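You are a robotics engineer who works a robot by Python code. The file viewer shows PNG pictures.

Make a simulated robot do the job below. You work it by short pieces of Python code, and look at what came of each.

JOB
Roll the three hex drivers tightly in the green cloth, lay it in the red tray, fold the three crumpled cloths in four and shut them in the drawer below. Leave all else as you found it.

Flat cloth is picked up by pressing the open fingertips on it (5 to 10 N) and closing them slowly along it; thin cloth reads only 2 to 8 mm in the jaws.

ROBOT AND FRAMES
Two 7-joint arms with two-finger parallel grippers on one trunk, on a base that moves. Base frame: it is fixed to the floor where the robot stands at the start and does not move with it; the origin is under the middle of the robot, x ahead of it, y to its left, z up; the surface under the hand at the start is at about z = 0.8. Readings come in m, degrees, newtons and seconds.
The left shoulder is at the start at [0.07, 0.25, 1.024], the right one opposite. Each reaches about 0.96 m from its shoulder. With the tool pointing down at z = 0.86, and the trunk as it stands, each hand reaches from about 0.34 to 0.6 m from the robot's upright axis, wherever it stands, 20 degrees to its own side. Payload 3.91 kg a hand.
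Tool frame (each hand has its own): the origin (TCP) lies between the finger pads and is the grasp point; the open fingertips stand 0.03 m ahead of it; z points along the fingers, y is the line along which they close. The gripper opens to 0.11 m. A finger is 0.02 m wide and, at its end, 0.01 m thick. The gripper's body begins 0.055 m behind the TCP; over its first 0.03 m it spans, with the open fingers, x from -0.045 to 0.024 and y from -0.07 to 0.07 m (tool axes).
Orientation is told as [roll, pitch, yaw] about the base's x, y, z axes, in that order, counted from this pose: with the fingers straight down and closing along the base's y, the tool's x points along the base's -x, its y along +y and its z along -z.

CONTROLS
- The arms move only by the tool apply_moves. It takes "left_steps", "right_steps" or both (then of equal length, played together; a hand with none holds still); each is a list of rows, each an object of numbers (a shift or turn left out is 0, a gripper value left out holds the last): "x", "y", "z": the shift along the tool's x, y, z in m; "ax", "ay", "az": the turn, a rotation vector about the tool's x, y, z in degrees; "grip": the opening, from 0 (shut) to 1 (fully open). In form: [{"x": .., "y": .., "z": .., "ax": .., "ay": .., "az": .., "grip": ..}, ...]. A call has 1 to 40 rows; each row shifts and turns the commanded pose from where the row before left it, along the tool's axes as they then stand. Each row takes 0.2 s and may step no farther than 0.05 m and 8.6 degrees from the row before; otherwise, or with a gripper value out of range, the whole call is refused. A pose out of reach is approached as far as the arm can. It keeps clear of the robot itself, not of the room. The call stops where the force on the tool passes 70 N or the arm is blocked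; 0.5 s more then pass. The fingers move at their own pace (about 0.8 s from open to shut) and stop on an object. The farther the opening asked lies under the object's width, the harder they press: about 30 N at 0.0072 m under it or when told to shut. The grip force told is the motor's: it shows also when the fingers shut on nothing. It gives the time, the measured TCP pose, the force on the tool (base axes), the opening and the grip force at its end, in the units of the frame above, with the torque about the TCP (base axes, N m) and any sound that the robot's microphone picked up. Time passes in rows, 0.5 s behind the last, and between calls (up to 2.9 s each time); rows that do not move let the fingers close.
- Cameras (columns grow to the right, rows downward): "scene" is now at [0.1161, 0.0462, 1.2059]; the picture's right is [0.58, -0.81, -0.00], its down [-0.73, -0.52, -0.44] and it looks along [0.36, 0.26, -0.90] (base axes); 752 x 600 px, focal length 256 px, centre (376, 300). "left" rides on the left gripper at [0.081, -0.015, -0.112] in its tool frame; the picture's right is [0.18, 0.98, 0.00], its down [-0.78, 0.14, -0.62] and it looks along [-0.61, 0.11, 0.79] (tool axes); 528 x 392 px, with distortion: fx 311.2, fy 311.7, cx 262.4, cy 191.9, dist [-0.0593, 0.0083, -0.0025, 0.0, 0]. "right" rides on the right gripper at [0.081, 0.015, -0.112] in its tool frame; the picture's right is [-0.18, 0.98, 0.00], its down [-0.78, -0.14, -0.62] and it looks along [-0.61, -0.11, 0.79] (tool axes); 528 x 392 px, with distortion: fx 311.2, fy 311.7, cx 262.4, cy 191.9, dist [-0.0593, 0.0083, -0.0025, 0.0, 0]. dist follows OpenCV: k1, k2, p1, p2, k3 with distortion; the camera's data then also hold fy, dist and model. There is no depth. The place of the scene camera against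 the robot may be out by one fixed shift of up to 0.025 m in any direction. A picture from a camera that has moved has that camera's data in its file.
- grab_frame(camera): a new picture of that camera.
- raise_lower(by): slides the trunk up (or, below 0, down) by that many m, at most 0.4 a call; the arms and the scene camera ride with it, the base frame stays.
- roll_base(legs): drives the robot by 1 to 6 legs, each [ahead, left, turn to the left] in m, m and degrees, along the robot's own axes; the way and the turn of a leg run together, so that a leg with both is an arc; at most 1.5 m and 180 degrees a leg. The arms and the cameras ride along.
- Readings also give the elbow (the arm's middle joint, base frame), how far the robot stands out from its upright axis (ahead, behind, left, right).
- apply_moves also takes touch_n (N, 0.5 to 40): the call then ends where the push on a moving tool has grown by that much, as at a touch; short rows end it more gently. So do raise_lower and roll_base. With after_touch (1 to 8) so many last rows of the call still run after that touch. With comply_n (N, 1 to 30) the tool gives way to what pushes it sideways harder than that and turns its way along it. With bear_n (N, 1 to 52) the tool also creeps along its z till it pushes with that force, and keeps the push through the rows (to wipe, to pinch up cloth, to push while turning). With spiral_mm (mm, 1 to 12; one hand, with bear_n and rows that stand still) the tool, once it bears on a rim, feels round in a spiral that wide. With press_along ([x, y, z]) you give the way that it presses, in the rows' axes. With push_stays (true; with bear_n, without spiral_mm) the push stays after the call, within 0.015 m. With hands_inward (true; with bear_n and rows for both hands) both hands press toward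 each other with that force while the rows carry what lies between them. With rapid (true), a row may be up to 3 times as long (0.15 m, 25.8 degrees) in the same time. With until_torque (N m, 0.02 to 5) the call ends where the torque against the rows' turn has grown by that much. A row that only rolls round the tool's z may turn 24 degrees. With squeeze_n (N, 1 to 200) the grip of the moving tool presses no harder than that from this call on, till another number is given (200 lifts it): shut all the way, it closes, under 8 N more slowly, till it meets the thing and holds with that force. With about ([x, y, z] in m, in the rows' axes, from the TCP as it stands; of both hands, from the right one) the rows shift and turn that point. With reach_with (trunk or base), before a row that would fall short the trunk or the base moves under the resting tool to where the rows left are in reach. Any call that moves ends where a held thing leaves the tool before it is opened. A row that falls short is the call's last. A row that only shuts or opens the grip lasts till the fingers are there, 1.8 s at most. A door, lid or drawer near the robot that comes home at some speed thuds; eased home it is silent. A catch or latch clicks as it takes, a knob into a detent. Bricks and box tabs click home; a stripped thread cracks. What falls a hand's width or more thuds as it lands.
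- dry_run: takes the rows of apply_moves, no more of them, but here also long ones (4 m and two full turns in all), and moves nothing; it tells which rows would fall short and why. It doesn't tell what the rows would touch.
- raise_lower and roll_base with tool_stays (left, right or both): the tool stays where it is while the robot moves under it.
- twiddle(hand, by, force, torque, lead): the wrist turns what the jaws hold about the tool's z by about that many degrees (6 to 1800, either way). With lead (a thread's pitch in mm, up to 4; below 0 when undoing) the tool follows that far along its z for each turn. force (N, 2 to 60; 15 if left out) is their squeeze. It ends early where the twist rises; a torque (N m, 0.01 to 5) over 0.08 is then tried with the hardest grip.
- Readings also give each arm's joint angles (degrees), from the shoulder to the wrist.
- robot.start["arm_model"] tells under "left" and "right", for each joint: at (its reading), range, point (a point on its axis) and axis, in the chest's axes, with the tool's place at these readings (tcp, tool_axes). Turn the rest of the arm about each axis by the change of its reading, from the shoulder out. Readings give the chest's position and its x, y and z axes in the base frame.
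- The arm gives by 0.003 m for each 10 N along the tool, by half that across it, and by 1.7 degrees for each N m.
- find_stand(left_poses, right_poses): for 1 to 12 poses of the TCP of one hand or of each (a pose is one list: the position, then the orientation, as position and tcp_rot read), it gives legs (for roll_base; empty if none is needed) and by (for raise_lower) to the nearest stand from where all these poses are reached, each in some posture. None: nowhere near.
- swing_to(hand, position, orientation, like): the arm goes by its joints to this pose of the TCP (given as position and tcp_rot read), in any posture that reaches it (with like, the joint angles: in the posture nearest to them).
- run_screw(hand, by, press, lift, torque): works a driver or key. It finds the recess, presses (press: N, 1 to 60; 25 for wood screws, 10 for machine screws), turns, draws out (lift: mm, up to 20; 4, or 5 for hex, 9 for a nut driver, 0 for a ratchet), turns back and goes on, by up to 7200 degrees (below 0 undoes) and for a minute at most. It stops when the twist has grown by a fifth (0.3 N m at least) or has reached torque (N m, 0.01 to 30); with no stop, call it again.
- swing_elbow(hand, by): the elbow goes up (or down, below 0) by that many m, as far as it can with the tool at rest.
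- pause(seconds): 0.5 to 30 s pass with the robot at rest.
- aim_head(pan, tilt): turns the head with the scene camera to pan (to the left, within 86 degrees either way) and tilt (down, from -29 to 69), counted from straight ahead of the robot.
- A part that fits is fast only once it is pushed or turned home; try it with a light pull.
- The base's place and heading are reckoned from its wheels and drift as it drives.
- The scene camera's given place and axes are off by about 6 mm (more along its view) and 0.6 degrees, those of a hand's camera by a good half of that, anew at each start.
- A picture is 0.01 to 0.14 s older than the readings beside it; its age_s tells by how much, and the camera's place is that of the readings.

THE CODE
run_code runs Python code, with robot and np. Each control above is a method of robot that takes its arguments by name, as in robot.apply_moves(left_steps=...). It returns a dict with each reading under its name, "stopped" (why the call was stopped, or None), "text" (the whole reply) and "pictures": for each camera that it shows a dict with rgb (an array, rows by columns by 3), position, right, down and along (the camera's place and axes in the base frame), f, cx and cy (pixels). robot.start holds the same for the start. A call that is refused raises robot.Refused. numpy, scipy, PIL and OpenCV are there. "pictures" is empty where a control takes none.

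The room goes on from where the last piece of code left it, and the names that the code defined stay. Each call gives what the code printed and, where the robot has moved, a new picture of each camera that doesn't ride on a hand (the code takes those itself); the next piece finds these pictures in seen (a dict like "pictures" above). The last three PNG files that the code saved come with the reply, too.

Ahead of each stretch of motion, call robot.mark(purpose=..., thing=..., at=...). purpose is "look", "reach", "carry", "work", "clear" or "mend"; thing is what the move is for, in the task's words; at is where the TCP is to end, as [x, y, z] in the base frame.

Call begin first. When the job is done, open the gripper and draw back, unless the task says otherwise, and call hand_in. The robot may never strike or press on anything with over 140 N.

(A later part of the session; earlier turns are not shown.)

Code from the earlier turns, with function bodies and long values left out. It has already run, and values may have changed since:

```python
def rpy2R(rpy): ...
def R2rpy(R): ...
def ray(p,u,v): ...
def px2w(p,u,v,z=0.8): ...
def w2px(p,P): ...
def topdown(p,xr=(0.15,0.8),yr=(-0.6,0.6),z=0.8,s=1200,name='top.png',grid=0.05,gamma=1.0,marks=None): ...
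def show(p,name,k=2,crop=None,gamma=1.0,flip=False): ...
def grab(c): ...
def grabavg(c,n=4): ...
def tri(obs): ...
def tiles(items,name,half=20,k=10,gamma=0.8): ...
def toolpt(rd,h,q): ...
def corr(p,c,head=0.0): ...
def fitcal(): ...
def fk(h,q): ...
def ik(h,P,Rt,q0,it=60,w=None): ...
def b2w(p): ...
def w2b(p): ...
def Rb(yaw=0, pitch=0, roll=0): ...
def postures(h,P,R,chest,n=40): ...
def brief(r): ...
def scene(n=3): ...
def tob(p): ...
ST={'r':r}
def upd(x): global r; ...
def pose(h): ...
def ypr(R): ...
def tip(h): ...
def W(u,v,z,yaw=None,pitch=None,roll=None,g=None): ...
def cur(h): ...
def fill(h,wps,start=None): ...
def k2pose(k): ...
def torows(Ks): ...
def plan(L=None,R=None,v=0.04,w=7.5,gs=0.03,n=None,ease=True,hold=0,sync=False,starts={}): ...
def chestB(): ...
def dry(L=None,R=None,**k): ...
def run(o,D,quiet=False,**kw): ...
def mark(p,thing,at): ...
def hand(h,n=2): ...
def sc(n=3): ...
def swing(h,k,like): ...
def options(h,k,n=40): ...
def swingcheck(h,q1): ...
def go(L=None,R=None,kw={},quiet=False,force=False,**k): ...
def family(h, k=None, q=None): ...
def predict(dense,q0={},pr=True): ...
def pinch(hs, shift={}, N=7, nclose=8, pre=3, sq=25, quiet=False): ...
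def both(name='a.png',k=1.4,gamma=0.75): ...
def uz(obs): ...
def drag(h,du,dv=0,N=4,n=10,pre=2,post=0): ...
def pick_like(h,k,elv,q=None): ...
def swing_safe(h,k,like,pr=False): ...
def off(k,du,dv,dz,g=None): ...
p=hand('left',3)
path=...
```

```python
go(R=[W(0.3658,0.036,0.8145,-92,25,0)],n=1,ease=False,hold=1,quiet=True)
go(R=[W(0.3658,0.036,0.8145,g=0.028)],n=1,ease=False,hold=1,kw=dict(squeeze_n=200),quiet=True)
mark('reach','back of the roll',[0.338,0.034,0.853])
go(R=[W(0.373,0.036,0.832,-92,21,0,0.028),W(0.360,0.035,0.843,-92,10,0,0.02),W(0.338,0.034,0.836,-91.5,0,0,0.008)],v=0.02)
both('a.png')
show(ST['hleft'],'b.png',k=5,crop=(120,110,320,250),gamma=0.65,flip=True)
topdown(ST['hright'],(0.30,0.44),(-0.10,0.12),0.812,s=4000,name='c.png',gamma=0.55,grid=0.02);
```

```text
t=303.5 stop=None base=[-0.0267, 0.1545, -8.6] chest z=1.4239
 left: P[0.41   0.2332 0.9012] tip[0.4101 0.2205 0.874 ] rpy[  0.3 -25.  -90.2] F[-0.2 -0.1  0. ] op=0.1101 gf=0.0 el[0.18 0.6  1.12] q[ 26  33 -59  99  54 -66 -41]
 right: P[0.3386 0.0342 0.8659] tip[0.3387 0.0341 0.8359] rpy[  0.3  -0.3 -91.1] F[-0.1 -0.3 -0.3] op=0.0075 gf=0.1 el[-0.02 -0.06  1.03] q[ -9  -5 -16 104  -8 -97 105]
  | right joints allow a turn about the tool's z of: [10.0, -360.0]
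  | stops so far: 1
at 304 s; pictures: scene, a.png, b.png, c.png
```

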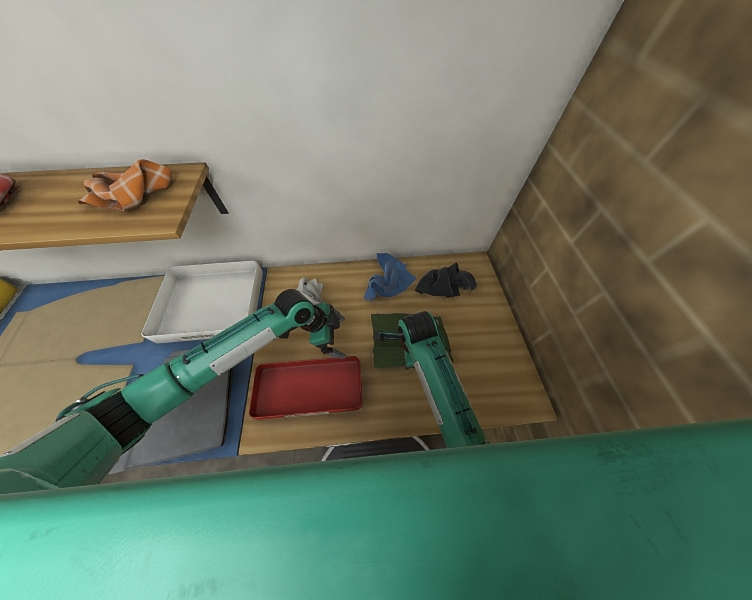

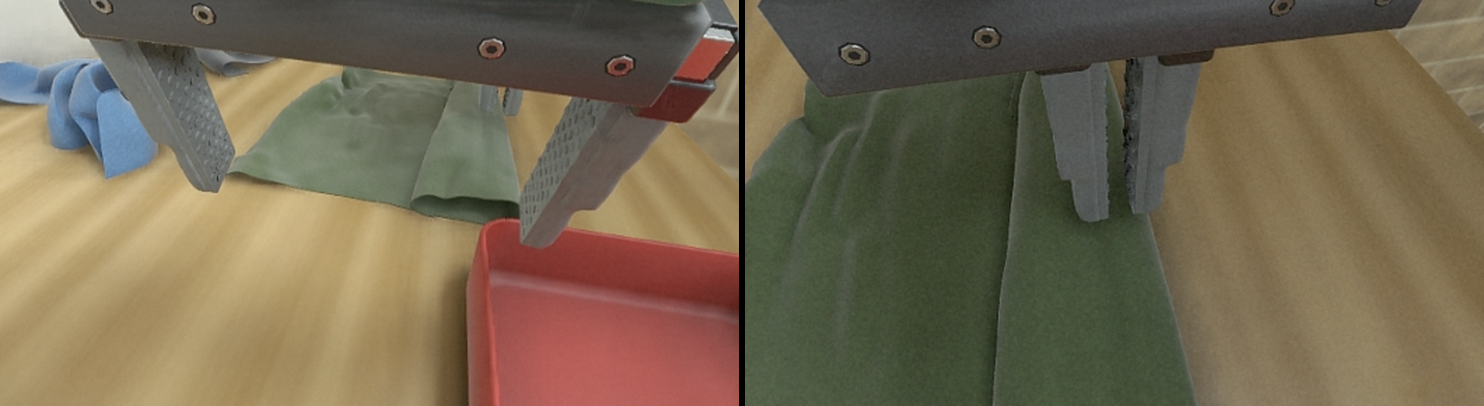

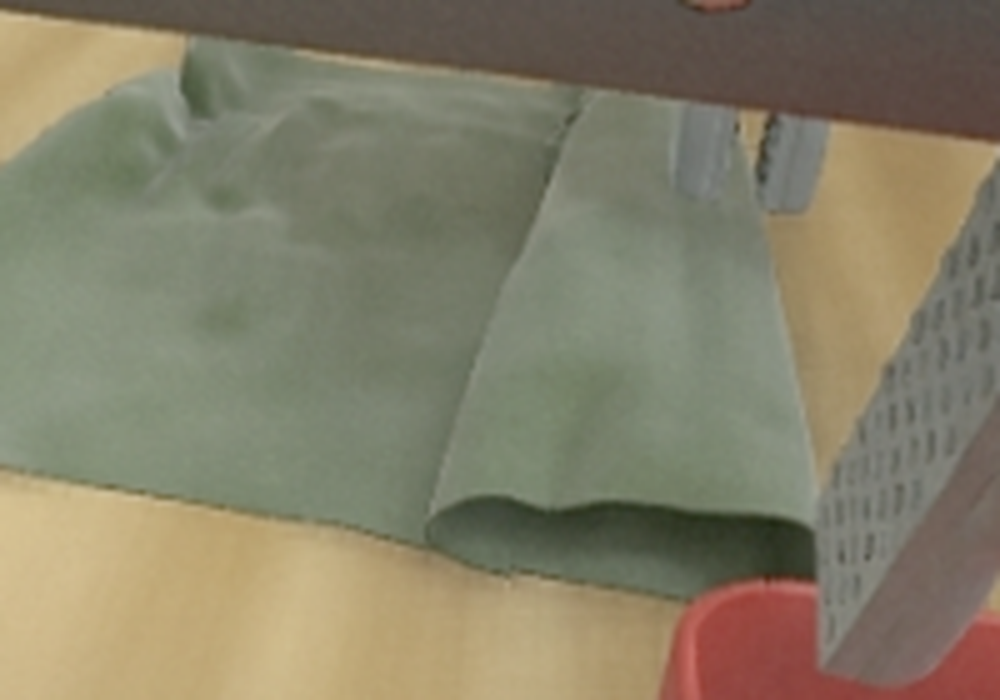

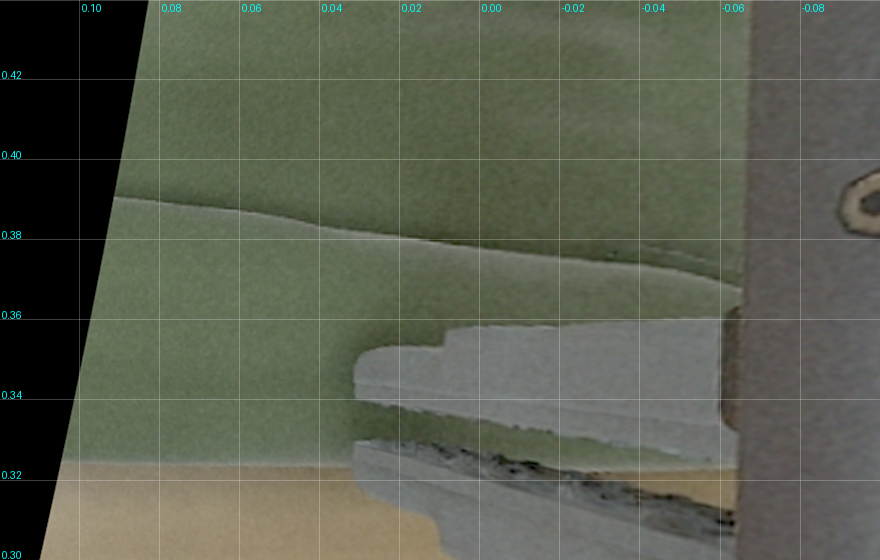

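```python
mark('work','tuck the green cloth tight',[0.350,0.066,0.834])
go(R=[W(0.350,0.055,0.838,-92,-6,0,0.055),W(0.356,0.066,0.828,-92,-10,0,0.074),W(0.3565,0.066,0.8100,-92,-10,0,0.074)],v=0.015,gs=0.025,quiet=True)
go(R=[W(0.3498,0.066,0.8077,-92,-10,0,0.047)],n=5,ease=False,hold=1)
both('a.png')
show(ST['hleft'],'b.png',k=5,crop=(120,110,320,250),gamma=0.65,flip=True)
```

```text
t=306.4 stop=None base=[-0.0267, 0.1545, -8.6] chest z=1.4239
 left: P[0.4096 0.2332 0.9013] tip[0.4097 0.2205 0.8741] rpy[  0.3 -25.  -90.2] F[-0.3 -0.2 -0.3] op=0.1101 gf=0.0 el[0.18 0.6  1.12] q[ 26  33 -59  99  54 -66 -41]
 right: P[0.3446 0.066  0.8377] tip[0.3497 0.0659 0.8081] rpy[  9.8   0.2 -92.1] F[ 0.4  0.2 -0.4] op=0.0462 gf=0.3 el[-0.04 -0.05  1.03] q[-12  -7 -19 101 -13 -83 110]
  | right joints allow a turn about the tool's z of: [10.0, -360.0]
  | stops so far: 1
at 306 s; pictures: scene, a.png, b.png
```

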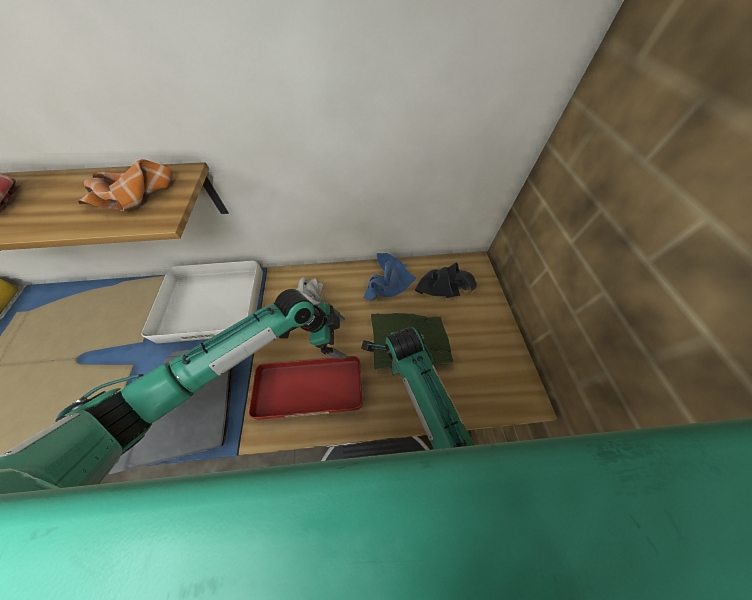

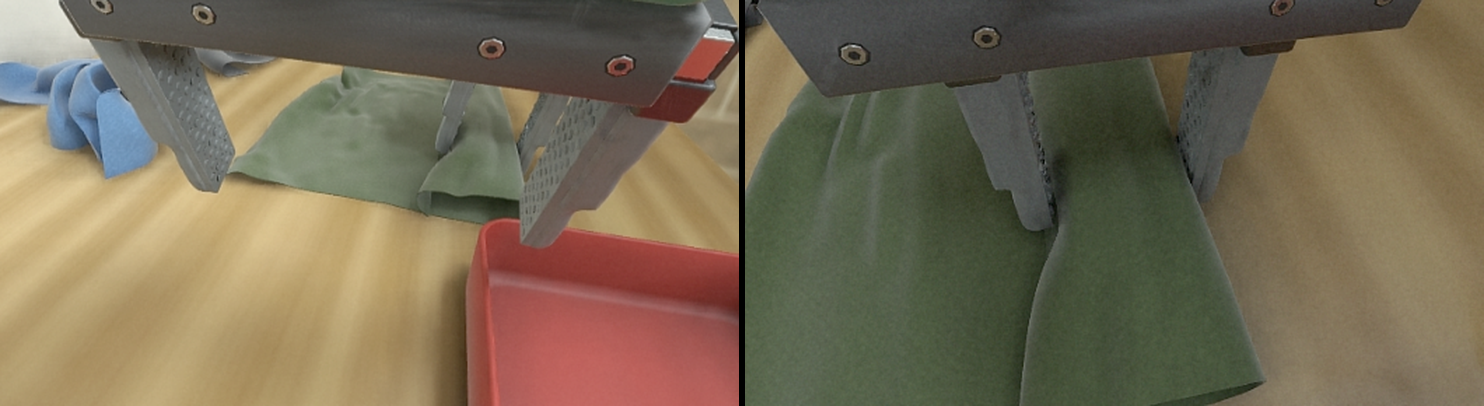

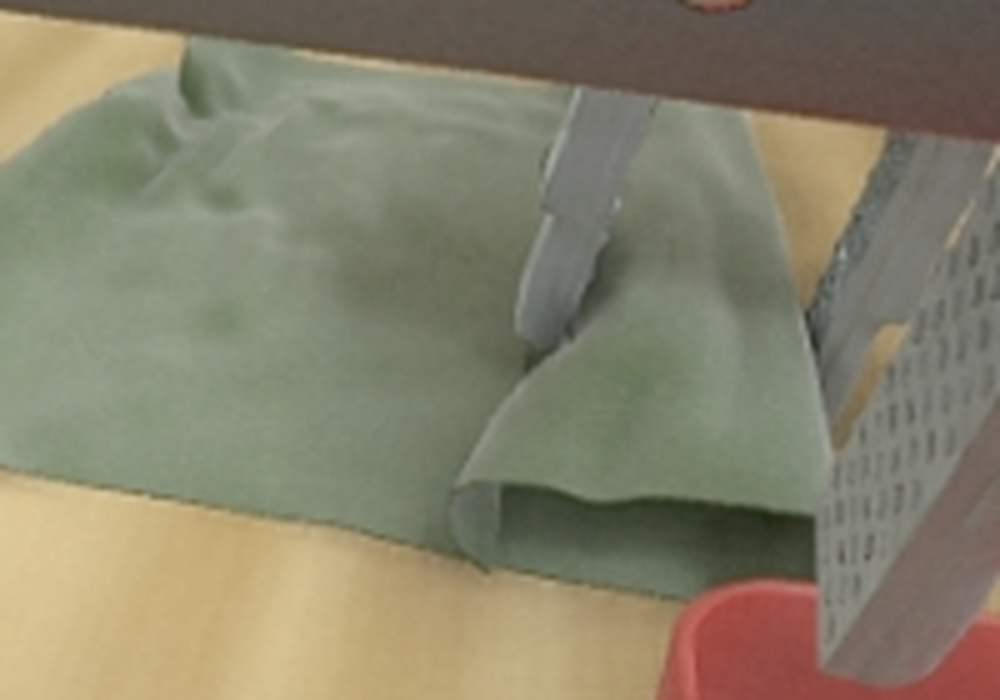

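```python
go(R=[W(0.3480,0.066,0.8074,-92,-10,0,0.0425)],n=1,ease=False,hold=1)
go(R=[W(0.3484,0.066,0.8037,-92,0.5,0,0.0425)],n=4,ease=False,hold=1)
both('a.png')
show(ST['hleft'],'b.png',k=5,crop=(120,110,320,250),gamma=0.65,flip=True)
show(ST['hright'],'c.png',k=4,crop=(170,0,400,260),gamma=0.5,flip=True)
```

```text
t=307.0 stop=None base=[-0.0267, 0.1545, -8.6] chest z=1.424
 left: P[0.4095 0.2332 0.9014] tip[0.4096 0.2205 0.8742] rpy[  0.3 -25.  -90.2] F[-0.3 -0.7 -0.2] op=0.1101 gf=0.1 el[0.18 0.6  1.12] q[ 26  33 -59  99  54 -66 -41]
 right: P[0.343  0.0658 0.8369] tip[0.3484 0.066  0.8074] rpy[ 10.3   0.7 -92.1] F[0.7 0.  0.3] op=0.0438 gf=8.4 el[-0.05 -0.05  1.03] q[-12  -6 -19 101 -13 -82 110]
  | right joints allow a turn about the tool's z of: [10.0, -360.0]
  | stops so far: 1
t=308.2 stop=None base=[-0.0267, 0.1545, -8.6] chest z=1.4235
 left: P[0.4098 0.2332 0.9012] tip[0.4099 0.2206 0.874 ] rpy[  0.3 -25.  -90.2] F[-0.4 -0.5 -0.3] op=0.1101 gf=0.2 el[0.18 0.6  1.12] q[ 26  33 -59  99  54 -66 -41]
 right: P[0.3484 0.0666 0.8342] tip[0.3481 0.0666 0.8042] rpy[ -0.6   0.  -92. ] F[ 0.1 -0.3  2. ] op=0.0432 gf=4.4 el[-0.01 -0.04  1.03] q[ -6  -8 -17  96  -9 -93 108]
  | right joints allow a turn about the tool's z of: [0.0, -360.0]
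  | stops so far: 1
at 308 s; pictures: scene, a.png, b.png, c.png
```

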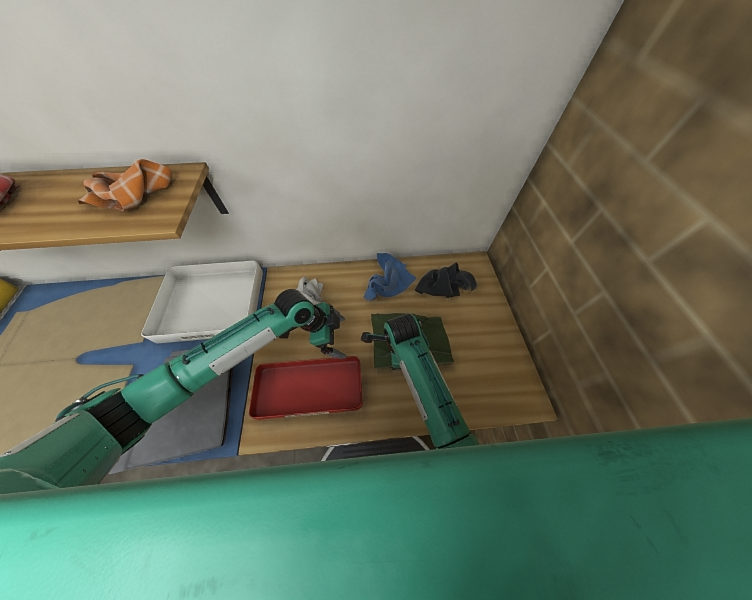

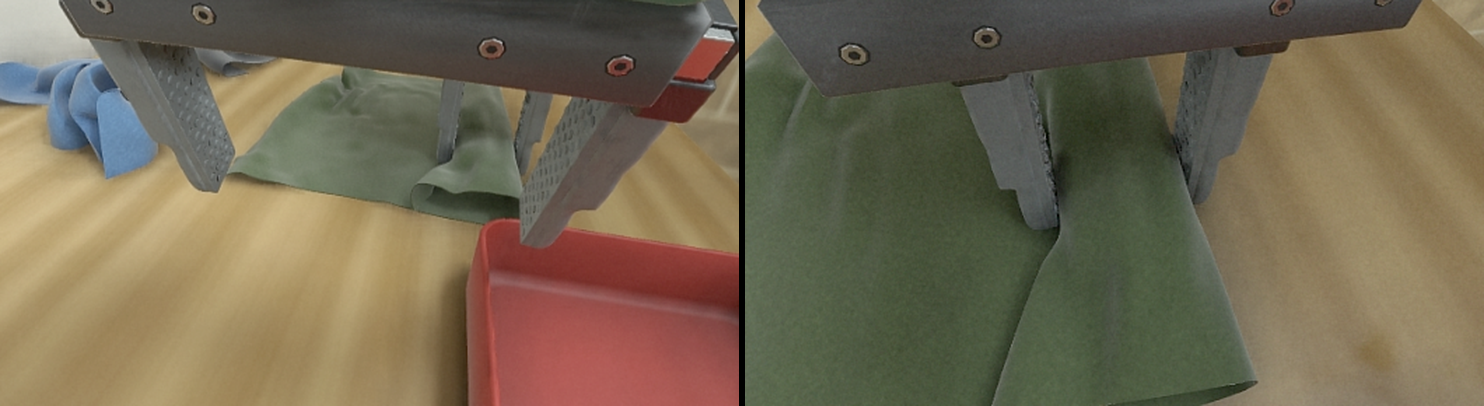

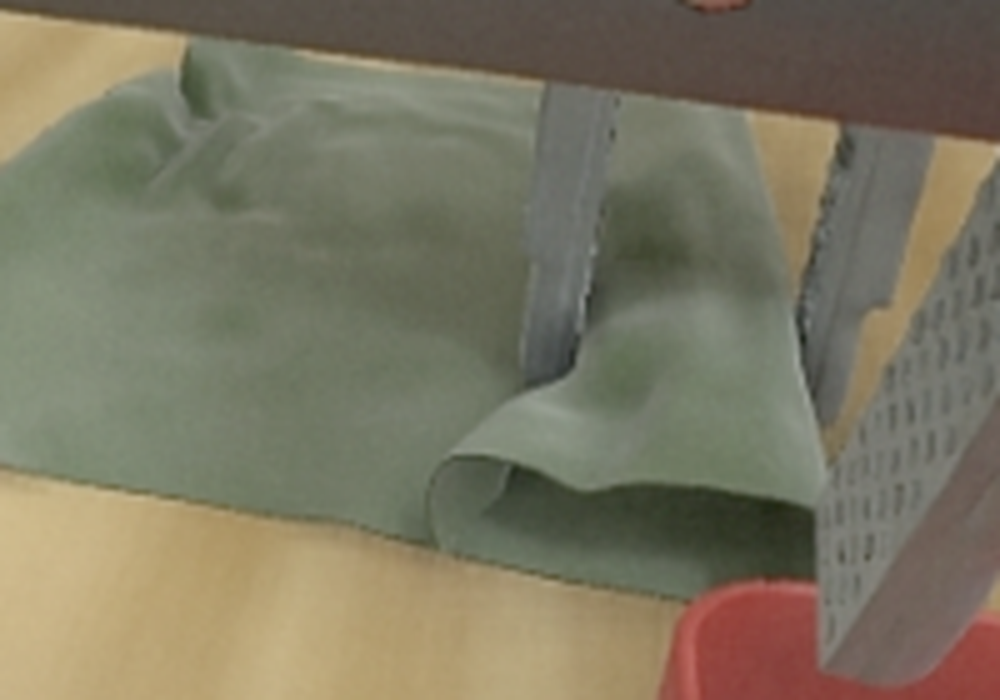

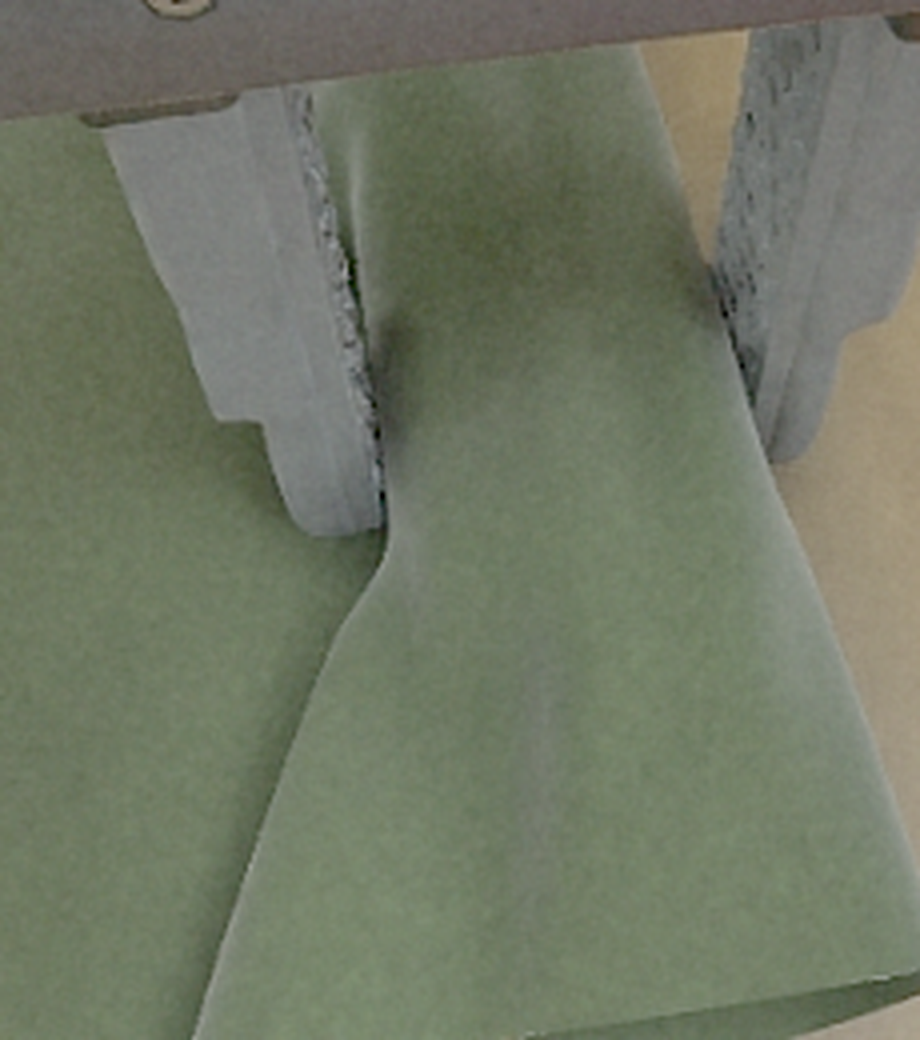

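```python
go(R=[W(0.3470,0.066,0.8060,-92,0,0,0.050)],n=1,ease=False,hold=1,quiet=True)
mark('reach','back of the roll',[0.336,0.04,0.853])
go(R=[W(0.347,0.065,0.830,-92,0,0,0.050),W(0.342,0.052,0.84,-91.5,0,0,0.028),W(0.335,0.04,0.833,-91.3,0,0,0.008)],v=0.02,gs=0.022)
both('a.png')
show(ST['hleft'],'b.png',k=5,crop=(120,110,320,250),gamma=0.65,flip=True)
topdown(ST['hright'],(0.30,0.44),(-0.10,0.14),0.812,s=4000,name='c.png',gamma=0.55,grid=0.02);
```

```text
t=310.7 stop=None base=[-0.0267, 0.1545, -8.6] chest z=1.4235
 left: P[0.4097 0.2332 0.9012] tip[0.4098 0.2205 0.874 ] rpy[  0.3 -25.  -90.2] F[-0.3 -0.2 -0.1] op=0.1101 gf=0.1 el[0.18 0.6  1.12] q[ 26  33 -59  99  54 -66 -41]
 right: P[0.3358 0.0398 0.8636] tip[0.3357 0.0397 0.8336] rpy[ -0.1  -0.1 -91. ] F[ 0.4  0.1 -0.2] op=0.0087 gf=0.0 el[-0.02 -0.05  1.03] q[ -9  -6 -16 104  -8 -97 105]
  | right joints allow a turn about the tool's z of: [10.0, -360.0]
  | stops so far: 1
at 311 s; pictures: scene, a.png, b.png, c.png
```

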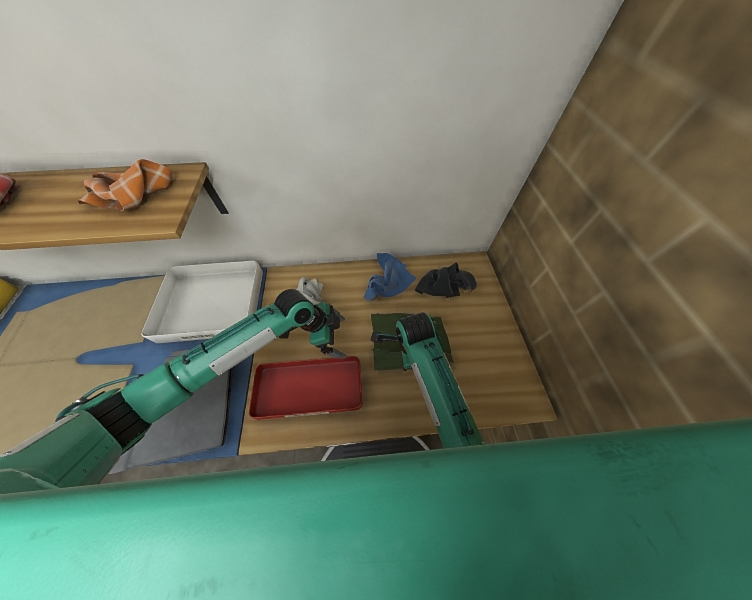

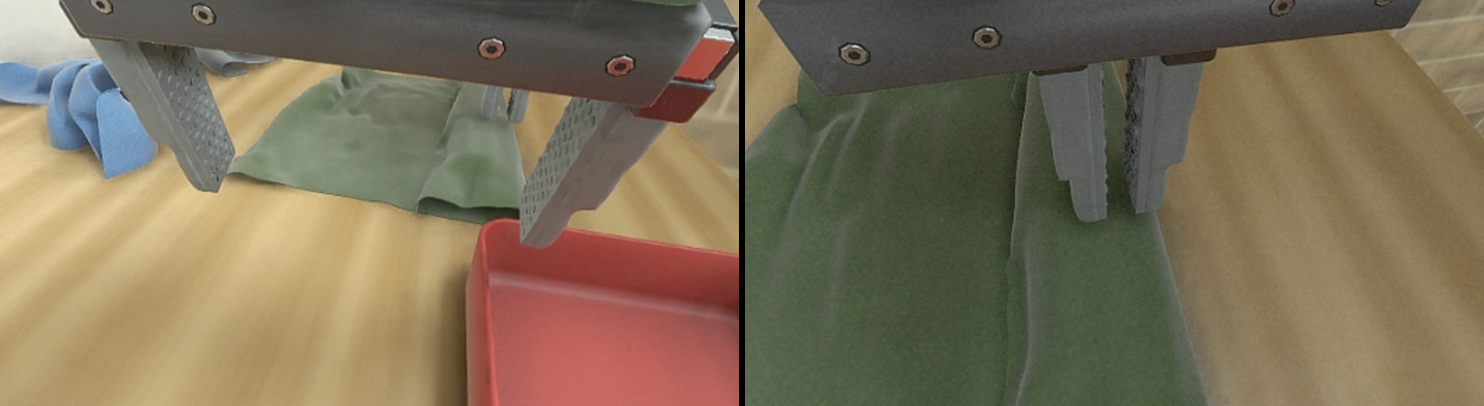

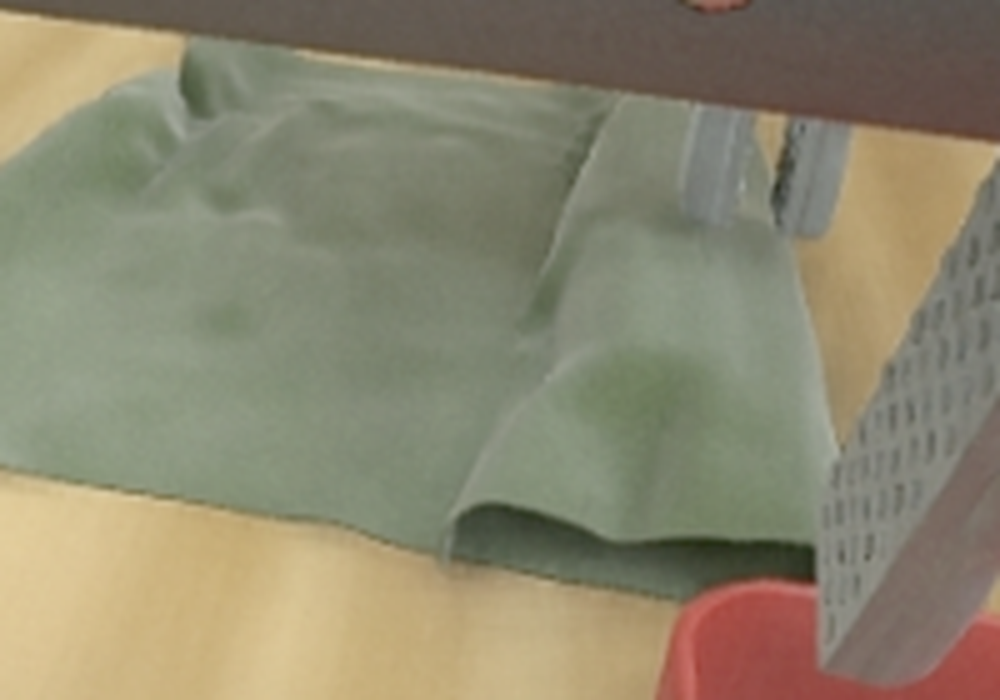

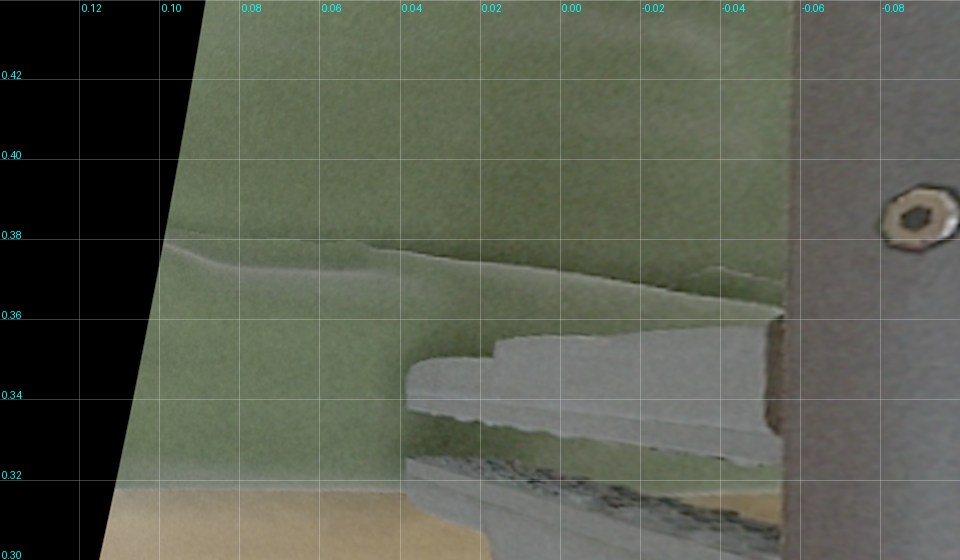

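```python
mark('work','roll the hex drivers in the green cloth',[0.372,0.04,0.853])
go(R=[W(0.332,0.04,0.818)],v=0.01,kw=dict(touch_n=2.5),ease=False)
drag('right',0.04,N=4,n=5,pre=1)
both('a.png')
show(ST['hleft'],'b.png',k=5,crop=(120,110,320,250),gamma=0.65,flip=True)
topdown(ST['hright'],(0.30,0.44),(-0.10,0.14),0.812,s=4000,name='c.png',gamma=0.55,grid=0.02);
```

```text
t=311.9 stop=stopped in row 2 (right hand): the force on the tool changed by as much as was asked; the commanded pose now lies on the row's line, as far along as the tool got base=[-0.0267, 0.1545, -8.6] chest z=1.423
 left: P[0.4099 0.233  0.9013] tip[0.41   0.2204 0.8741] rpy[  0.3 -25.  -90.2] F[-0.2 -0.1 -0.1] op=0.1101 gf=0.1 el[0.18 0.6  1.12] q[ 26  33 -59  99  54 -66 -41]
 right: P[0.3325 0.0399 0.8533] tip[0.3324 0.0398 0.8233] rpy[ -0.1  -0.2 -91. ] F[ 0.1 -0.1  1.1] op=0.0087 gf=0.0 el[-0.03 -0.06  1.03] q[ -9  -6 -16 103  -8 -96 106]
  | right joints allow a turn about the tool's z of: [10.0, -360.0]
  | stops so far: 1
  | stopped in row 2 (right hand): the force on the tool changed by as much as was asked; the commanded pose now lies on the row's line, as far along as the tool got
t=313.6 stop=None base=[-0.0267, 0.1545, -8.6] chest z=1.4231
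 left: P[0.4097 0.2331 0.9012] tip[0.4099 0.2204 0.874 ] rpy[  0.3 -25.  -90.2] F[-0.  -0.4 -0.4] op=0.1101 gf=0.1 el[0.18 0.6  1.12] q[ 26  33 -59  99  54 -66 -41]
 right: P[0.373  0.0397 0.8536] tip[0.373  0.0396 0.8236] rpy[ -0.1  -0.3 -91. ] F[-0.1 -1.   5.8] op=0.0072 gf=0.1 el[ 0.01 -0.05  1.03] q[ -4  -6 -15  98  -8 -96 105]
  | right joints allow a turn about the tool's z of: [10.0, -360.0]
  | stops so far: 1
at 314 s; pictures: scene, a.png, b.png, c.png
```

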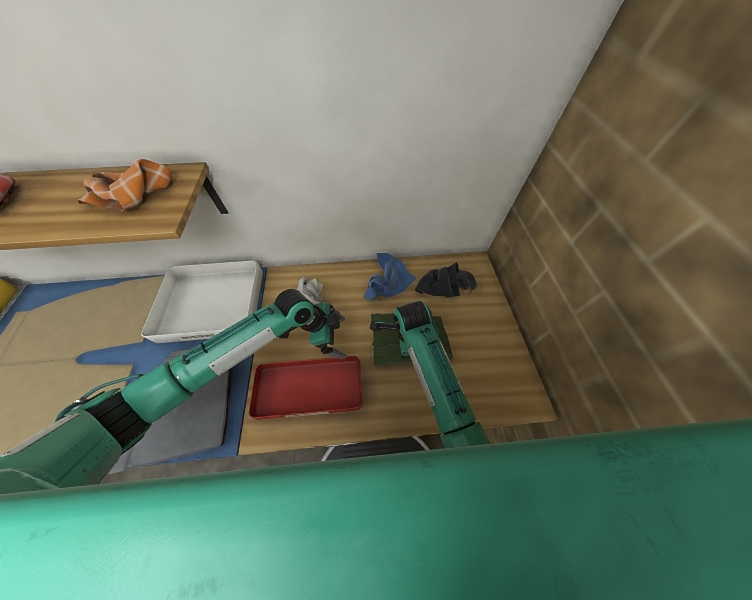

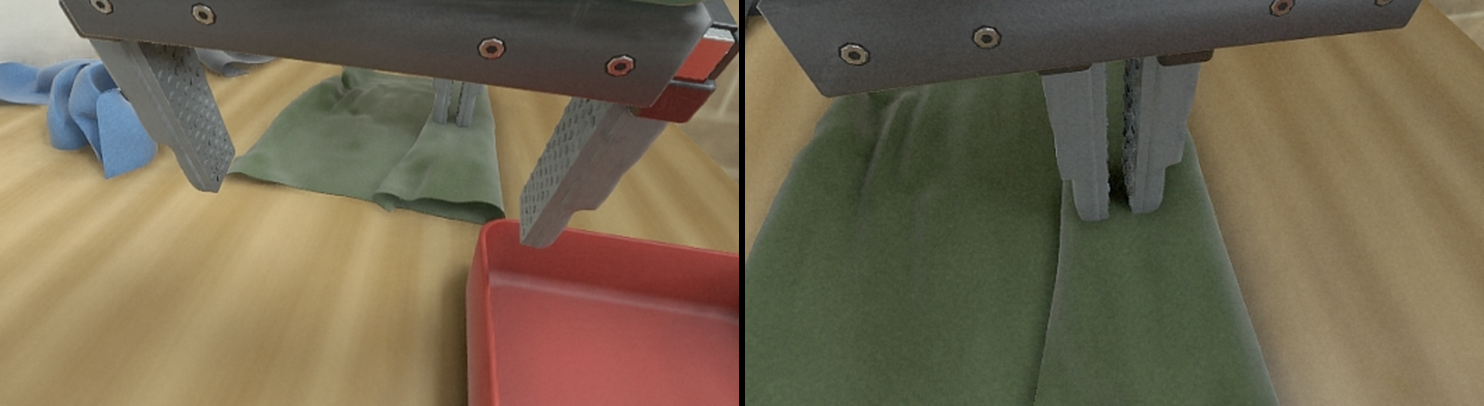

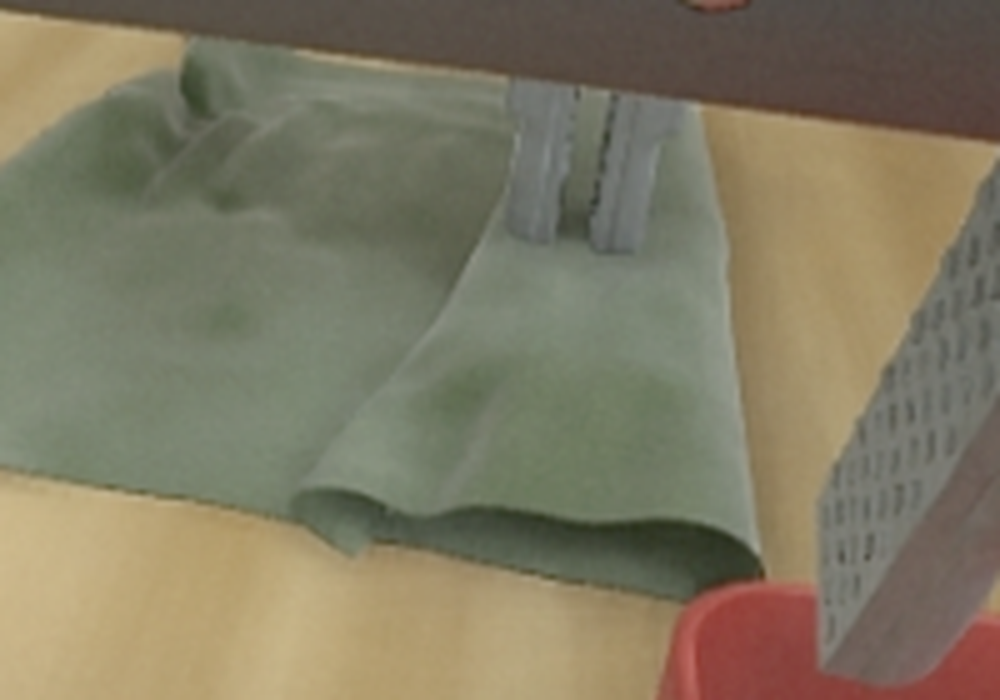

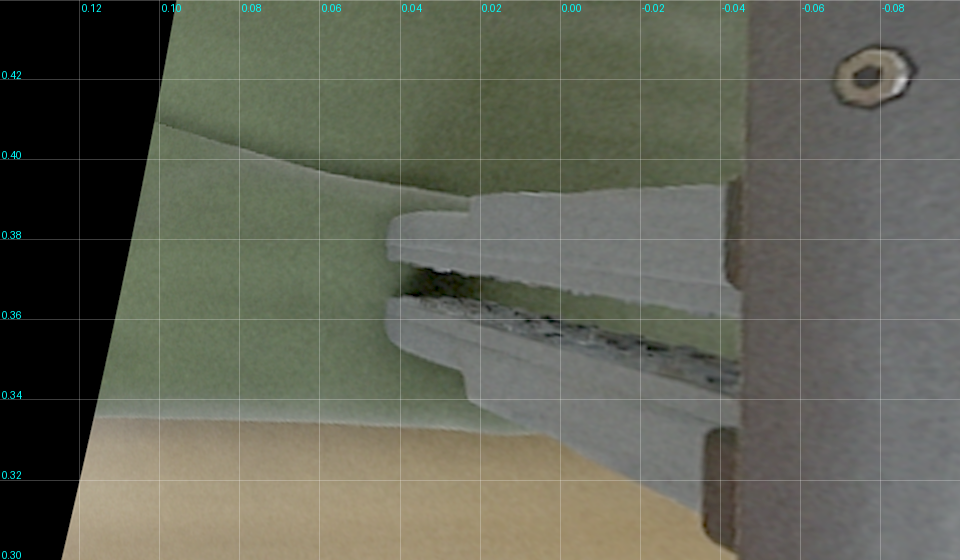

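```python
drag('right',0.034,N=4,n=4,pre=0)
def stroke(u0,du,v=0.036,h='right',n=None):
    k=cur(h)
    go(R=[W(k[0]-0.004,(k[1]+v)/2,k[2]+0.011),W(u0+0.008,v,k[2]+0.013),W(u0,v,k[2]+0.003)],v=0.02,quiet=True)
    drag(h,du,N=4,n=n or int(abs(du)/0.009)+1,pre=2)
stroke(0.364,0.088)
both('a.png')
show(ST['hleft'],'b.png',k=4,crop=(150,110,400,260),gamma=0.65,flip=True)
topdown(ST['hright'],(0.36,0.54),(-0.10,0.14),0.812,s=4000,name='c.png',gamma=0.55,grid=0.02);
```

```text
t=315.6 stop=None base=[-0.0267, 0.1545, -8.6] chest z=1.4231
 left: P[0.4096 0.2331 0.9013] tip[0.4098 0.2204 0.8741] rpy[  0.3 -25.  -90.2] F[-0.5 -0.3 -0.5] op=0.1101 gf=0.0 el[0.18 0.6  1.12] q[ 26  33 -59 100  54 -66 -41]
 right: P[0.407  0.0388 0.8537] tip[0.4069 0.0386 0.8237] rpy[ -0.2  -0.3 -90.9] F[ 0.  -0.3  5. ] op=0.0072 gf=0.2 el[ 0.05 -0.05  1.03] q[  1  -7 -14  93  -7 -96 104]
  | right joints allow a turn about the tool's z of: [10.0, -360.0]
  | stops so far: 1
t=320.0 stop=None base=[-0.0267, 0.1545, -8.6] chest z=1.4231
 left: P[0.4098 0.2332 0.9013] tip[0.4099 0.2206 0.8741] rpy[  0.3 -25.  -90.2] F[-0.4 -0.4 -0.4] op=0.1101 gf=0.1 el[0.18 0.6  1.12] q[ 26  33 -59 100  54 -66 -40]
 right: P[0.4519 0.0364 0.8531] tip[0.4518 0.0365 0.8231] rpy[ -0.2   0.1 -91. ] F[ 0.3 -0.3  0.8] op=0.0072 gf=0.0 el[ 0.09 -0.04  1.03] q[  7  -8 -11  86  -7 -95 102]
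  | right joints allow a turn about the tool's z of: [0.0, -330.0]
  | stops so far: 1
at 320 s; pictures: scene, a.png, b.png, c.png
```

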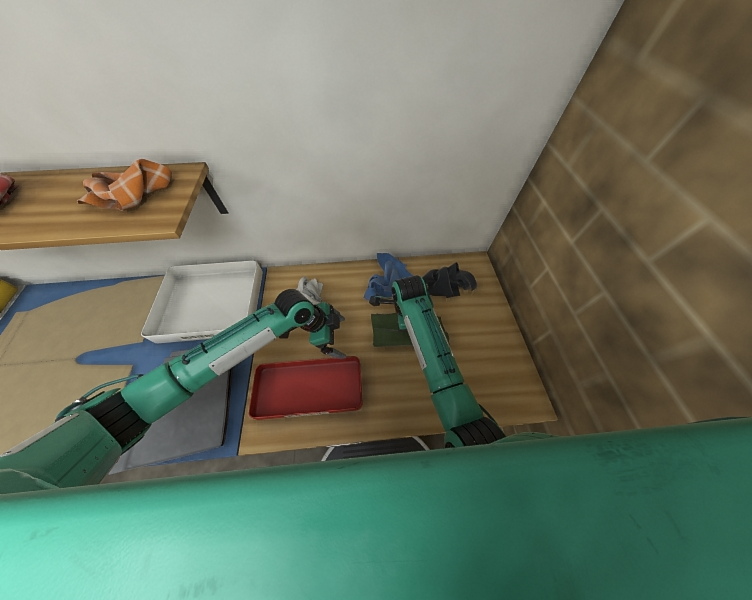

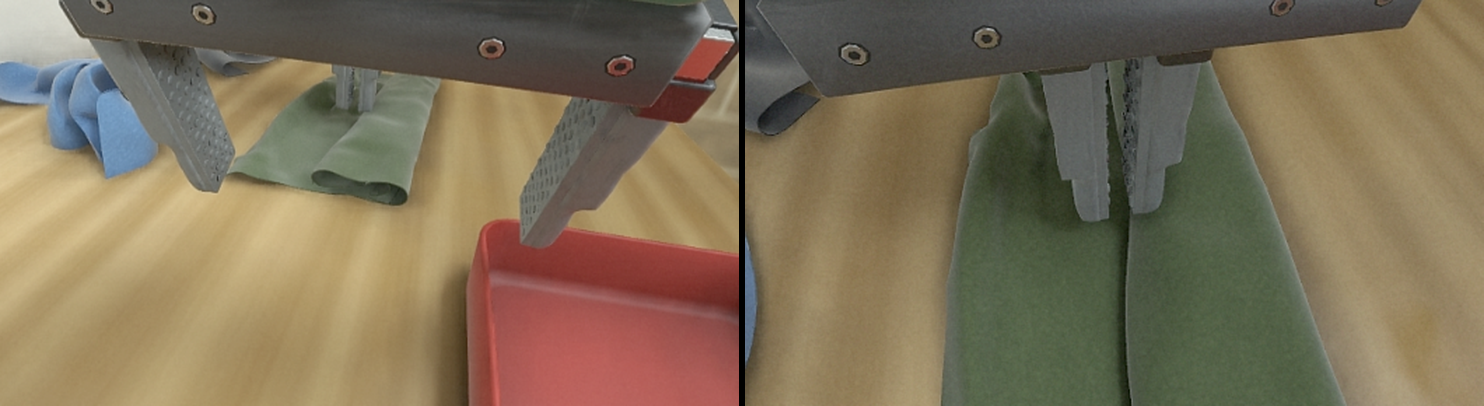

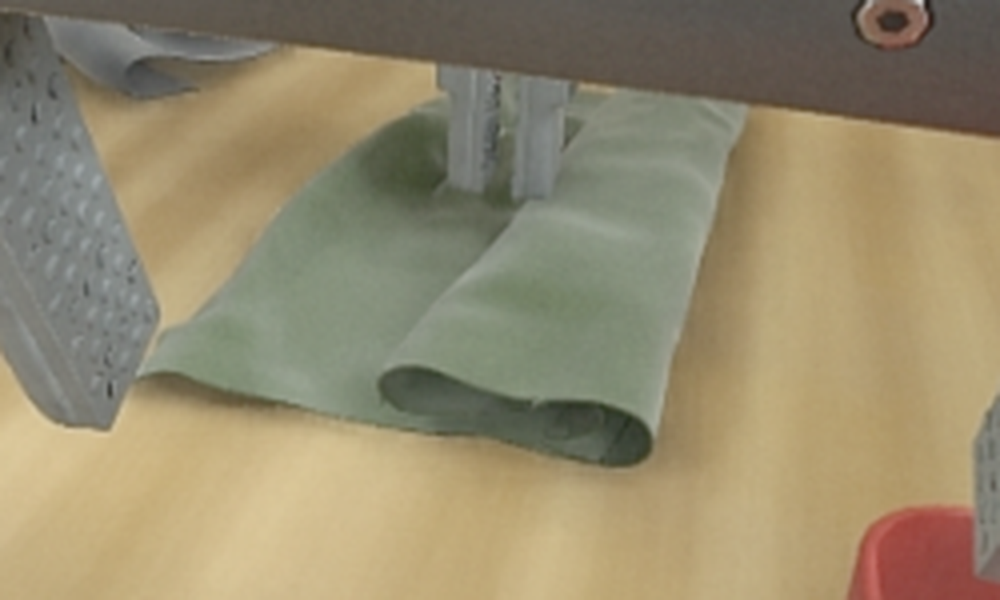

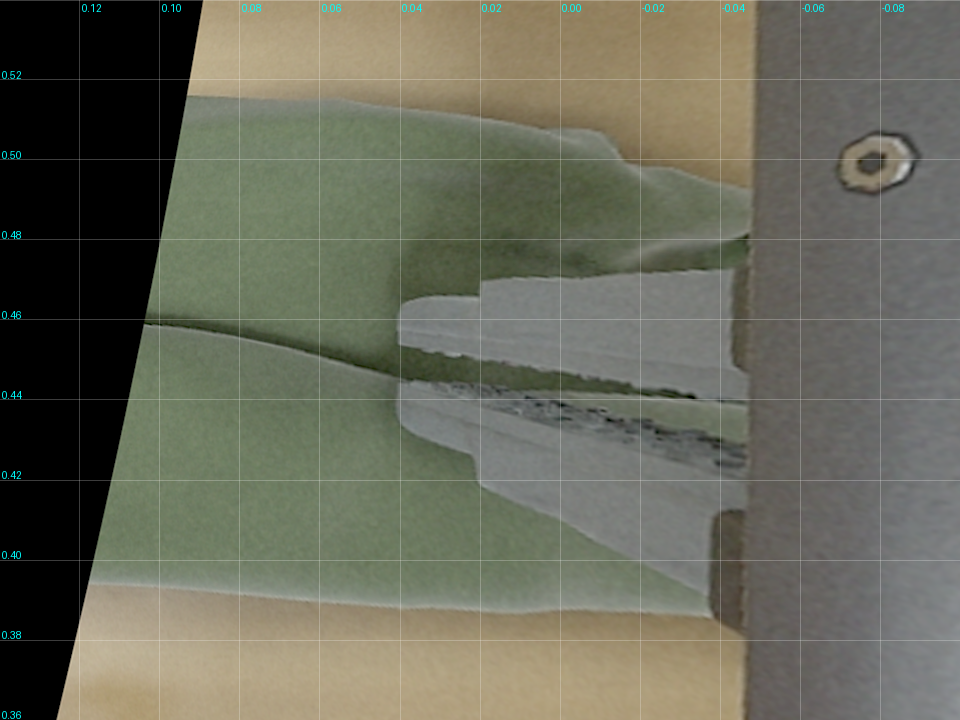

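```python
stroke(0.401,0.080,v=0.034)
both('a.png')
show(ST['hleft'],'b.png',k=4,crop=(150,110,400,260),gamma=0.65,flip=True)
topdown(ST['hright'],(0.39,0.57),(-0.10,0.14),0.812,s=4000,name='c.png',gamma=0.55,grid=0.02);
```

```text
t=324.0 stop=None base=[-0.0267, 0.1545, -8.6] chest z=1.4232
 left: P[0.4097 0.2331 0.9012] tip[0.4099 0.2204 0.874 ] rpy[  0.3 -25.  -90.2] F[-0.4 -0.4 -0.4] op=0.1101 gf=0.1 el[0.18 0.6  1.12] q[ 26  33 -59 100  54 -66 -41]
 right: P[0.4814 0.0336 0.8532] tip[0.4813 0.0336 0.8232] rpy[ -0.2  -0.1 -91. ] F[ 0.1 -1.   5.4] op=0.0072 gf=0.1 el[ 0.12 -0.03  1.04] q[ 11  -9  -9  81  -7 -94 101]
  | right joints allow a turn about the tool's z of: [0.0, -330.0]
  | stops so far: 1
at 324 s; pictures: scene, a.png, b.png, c.png
```

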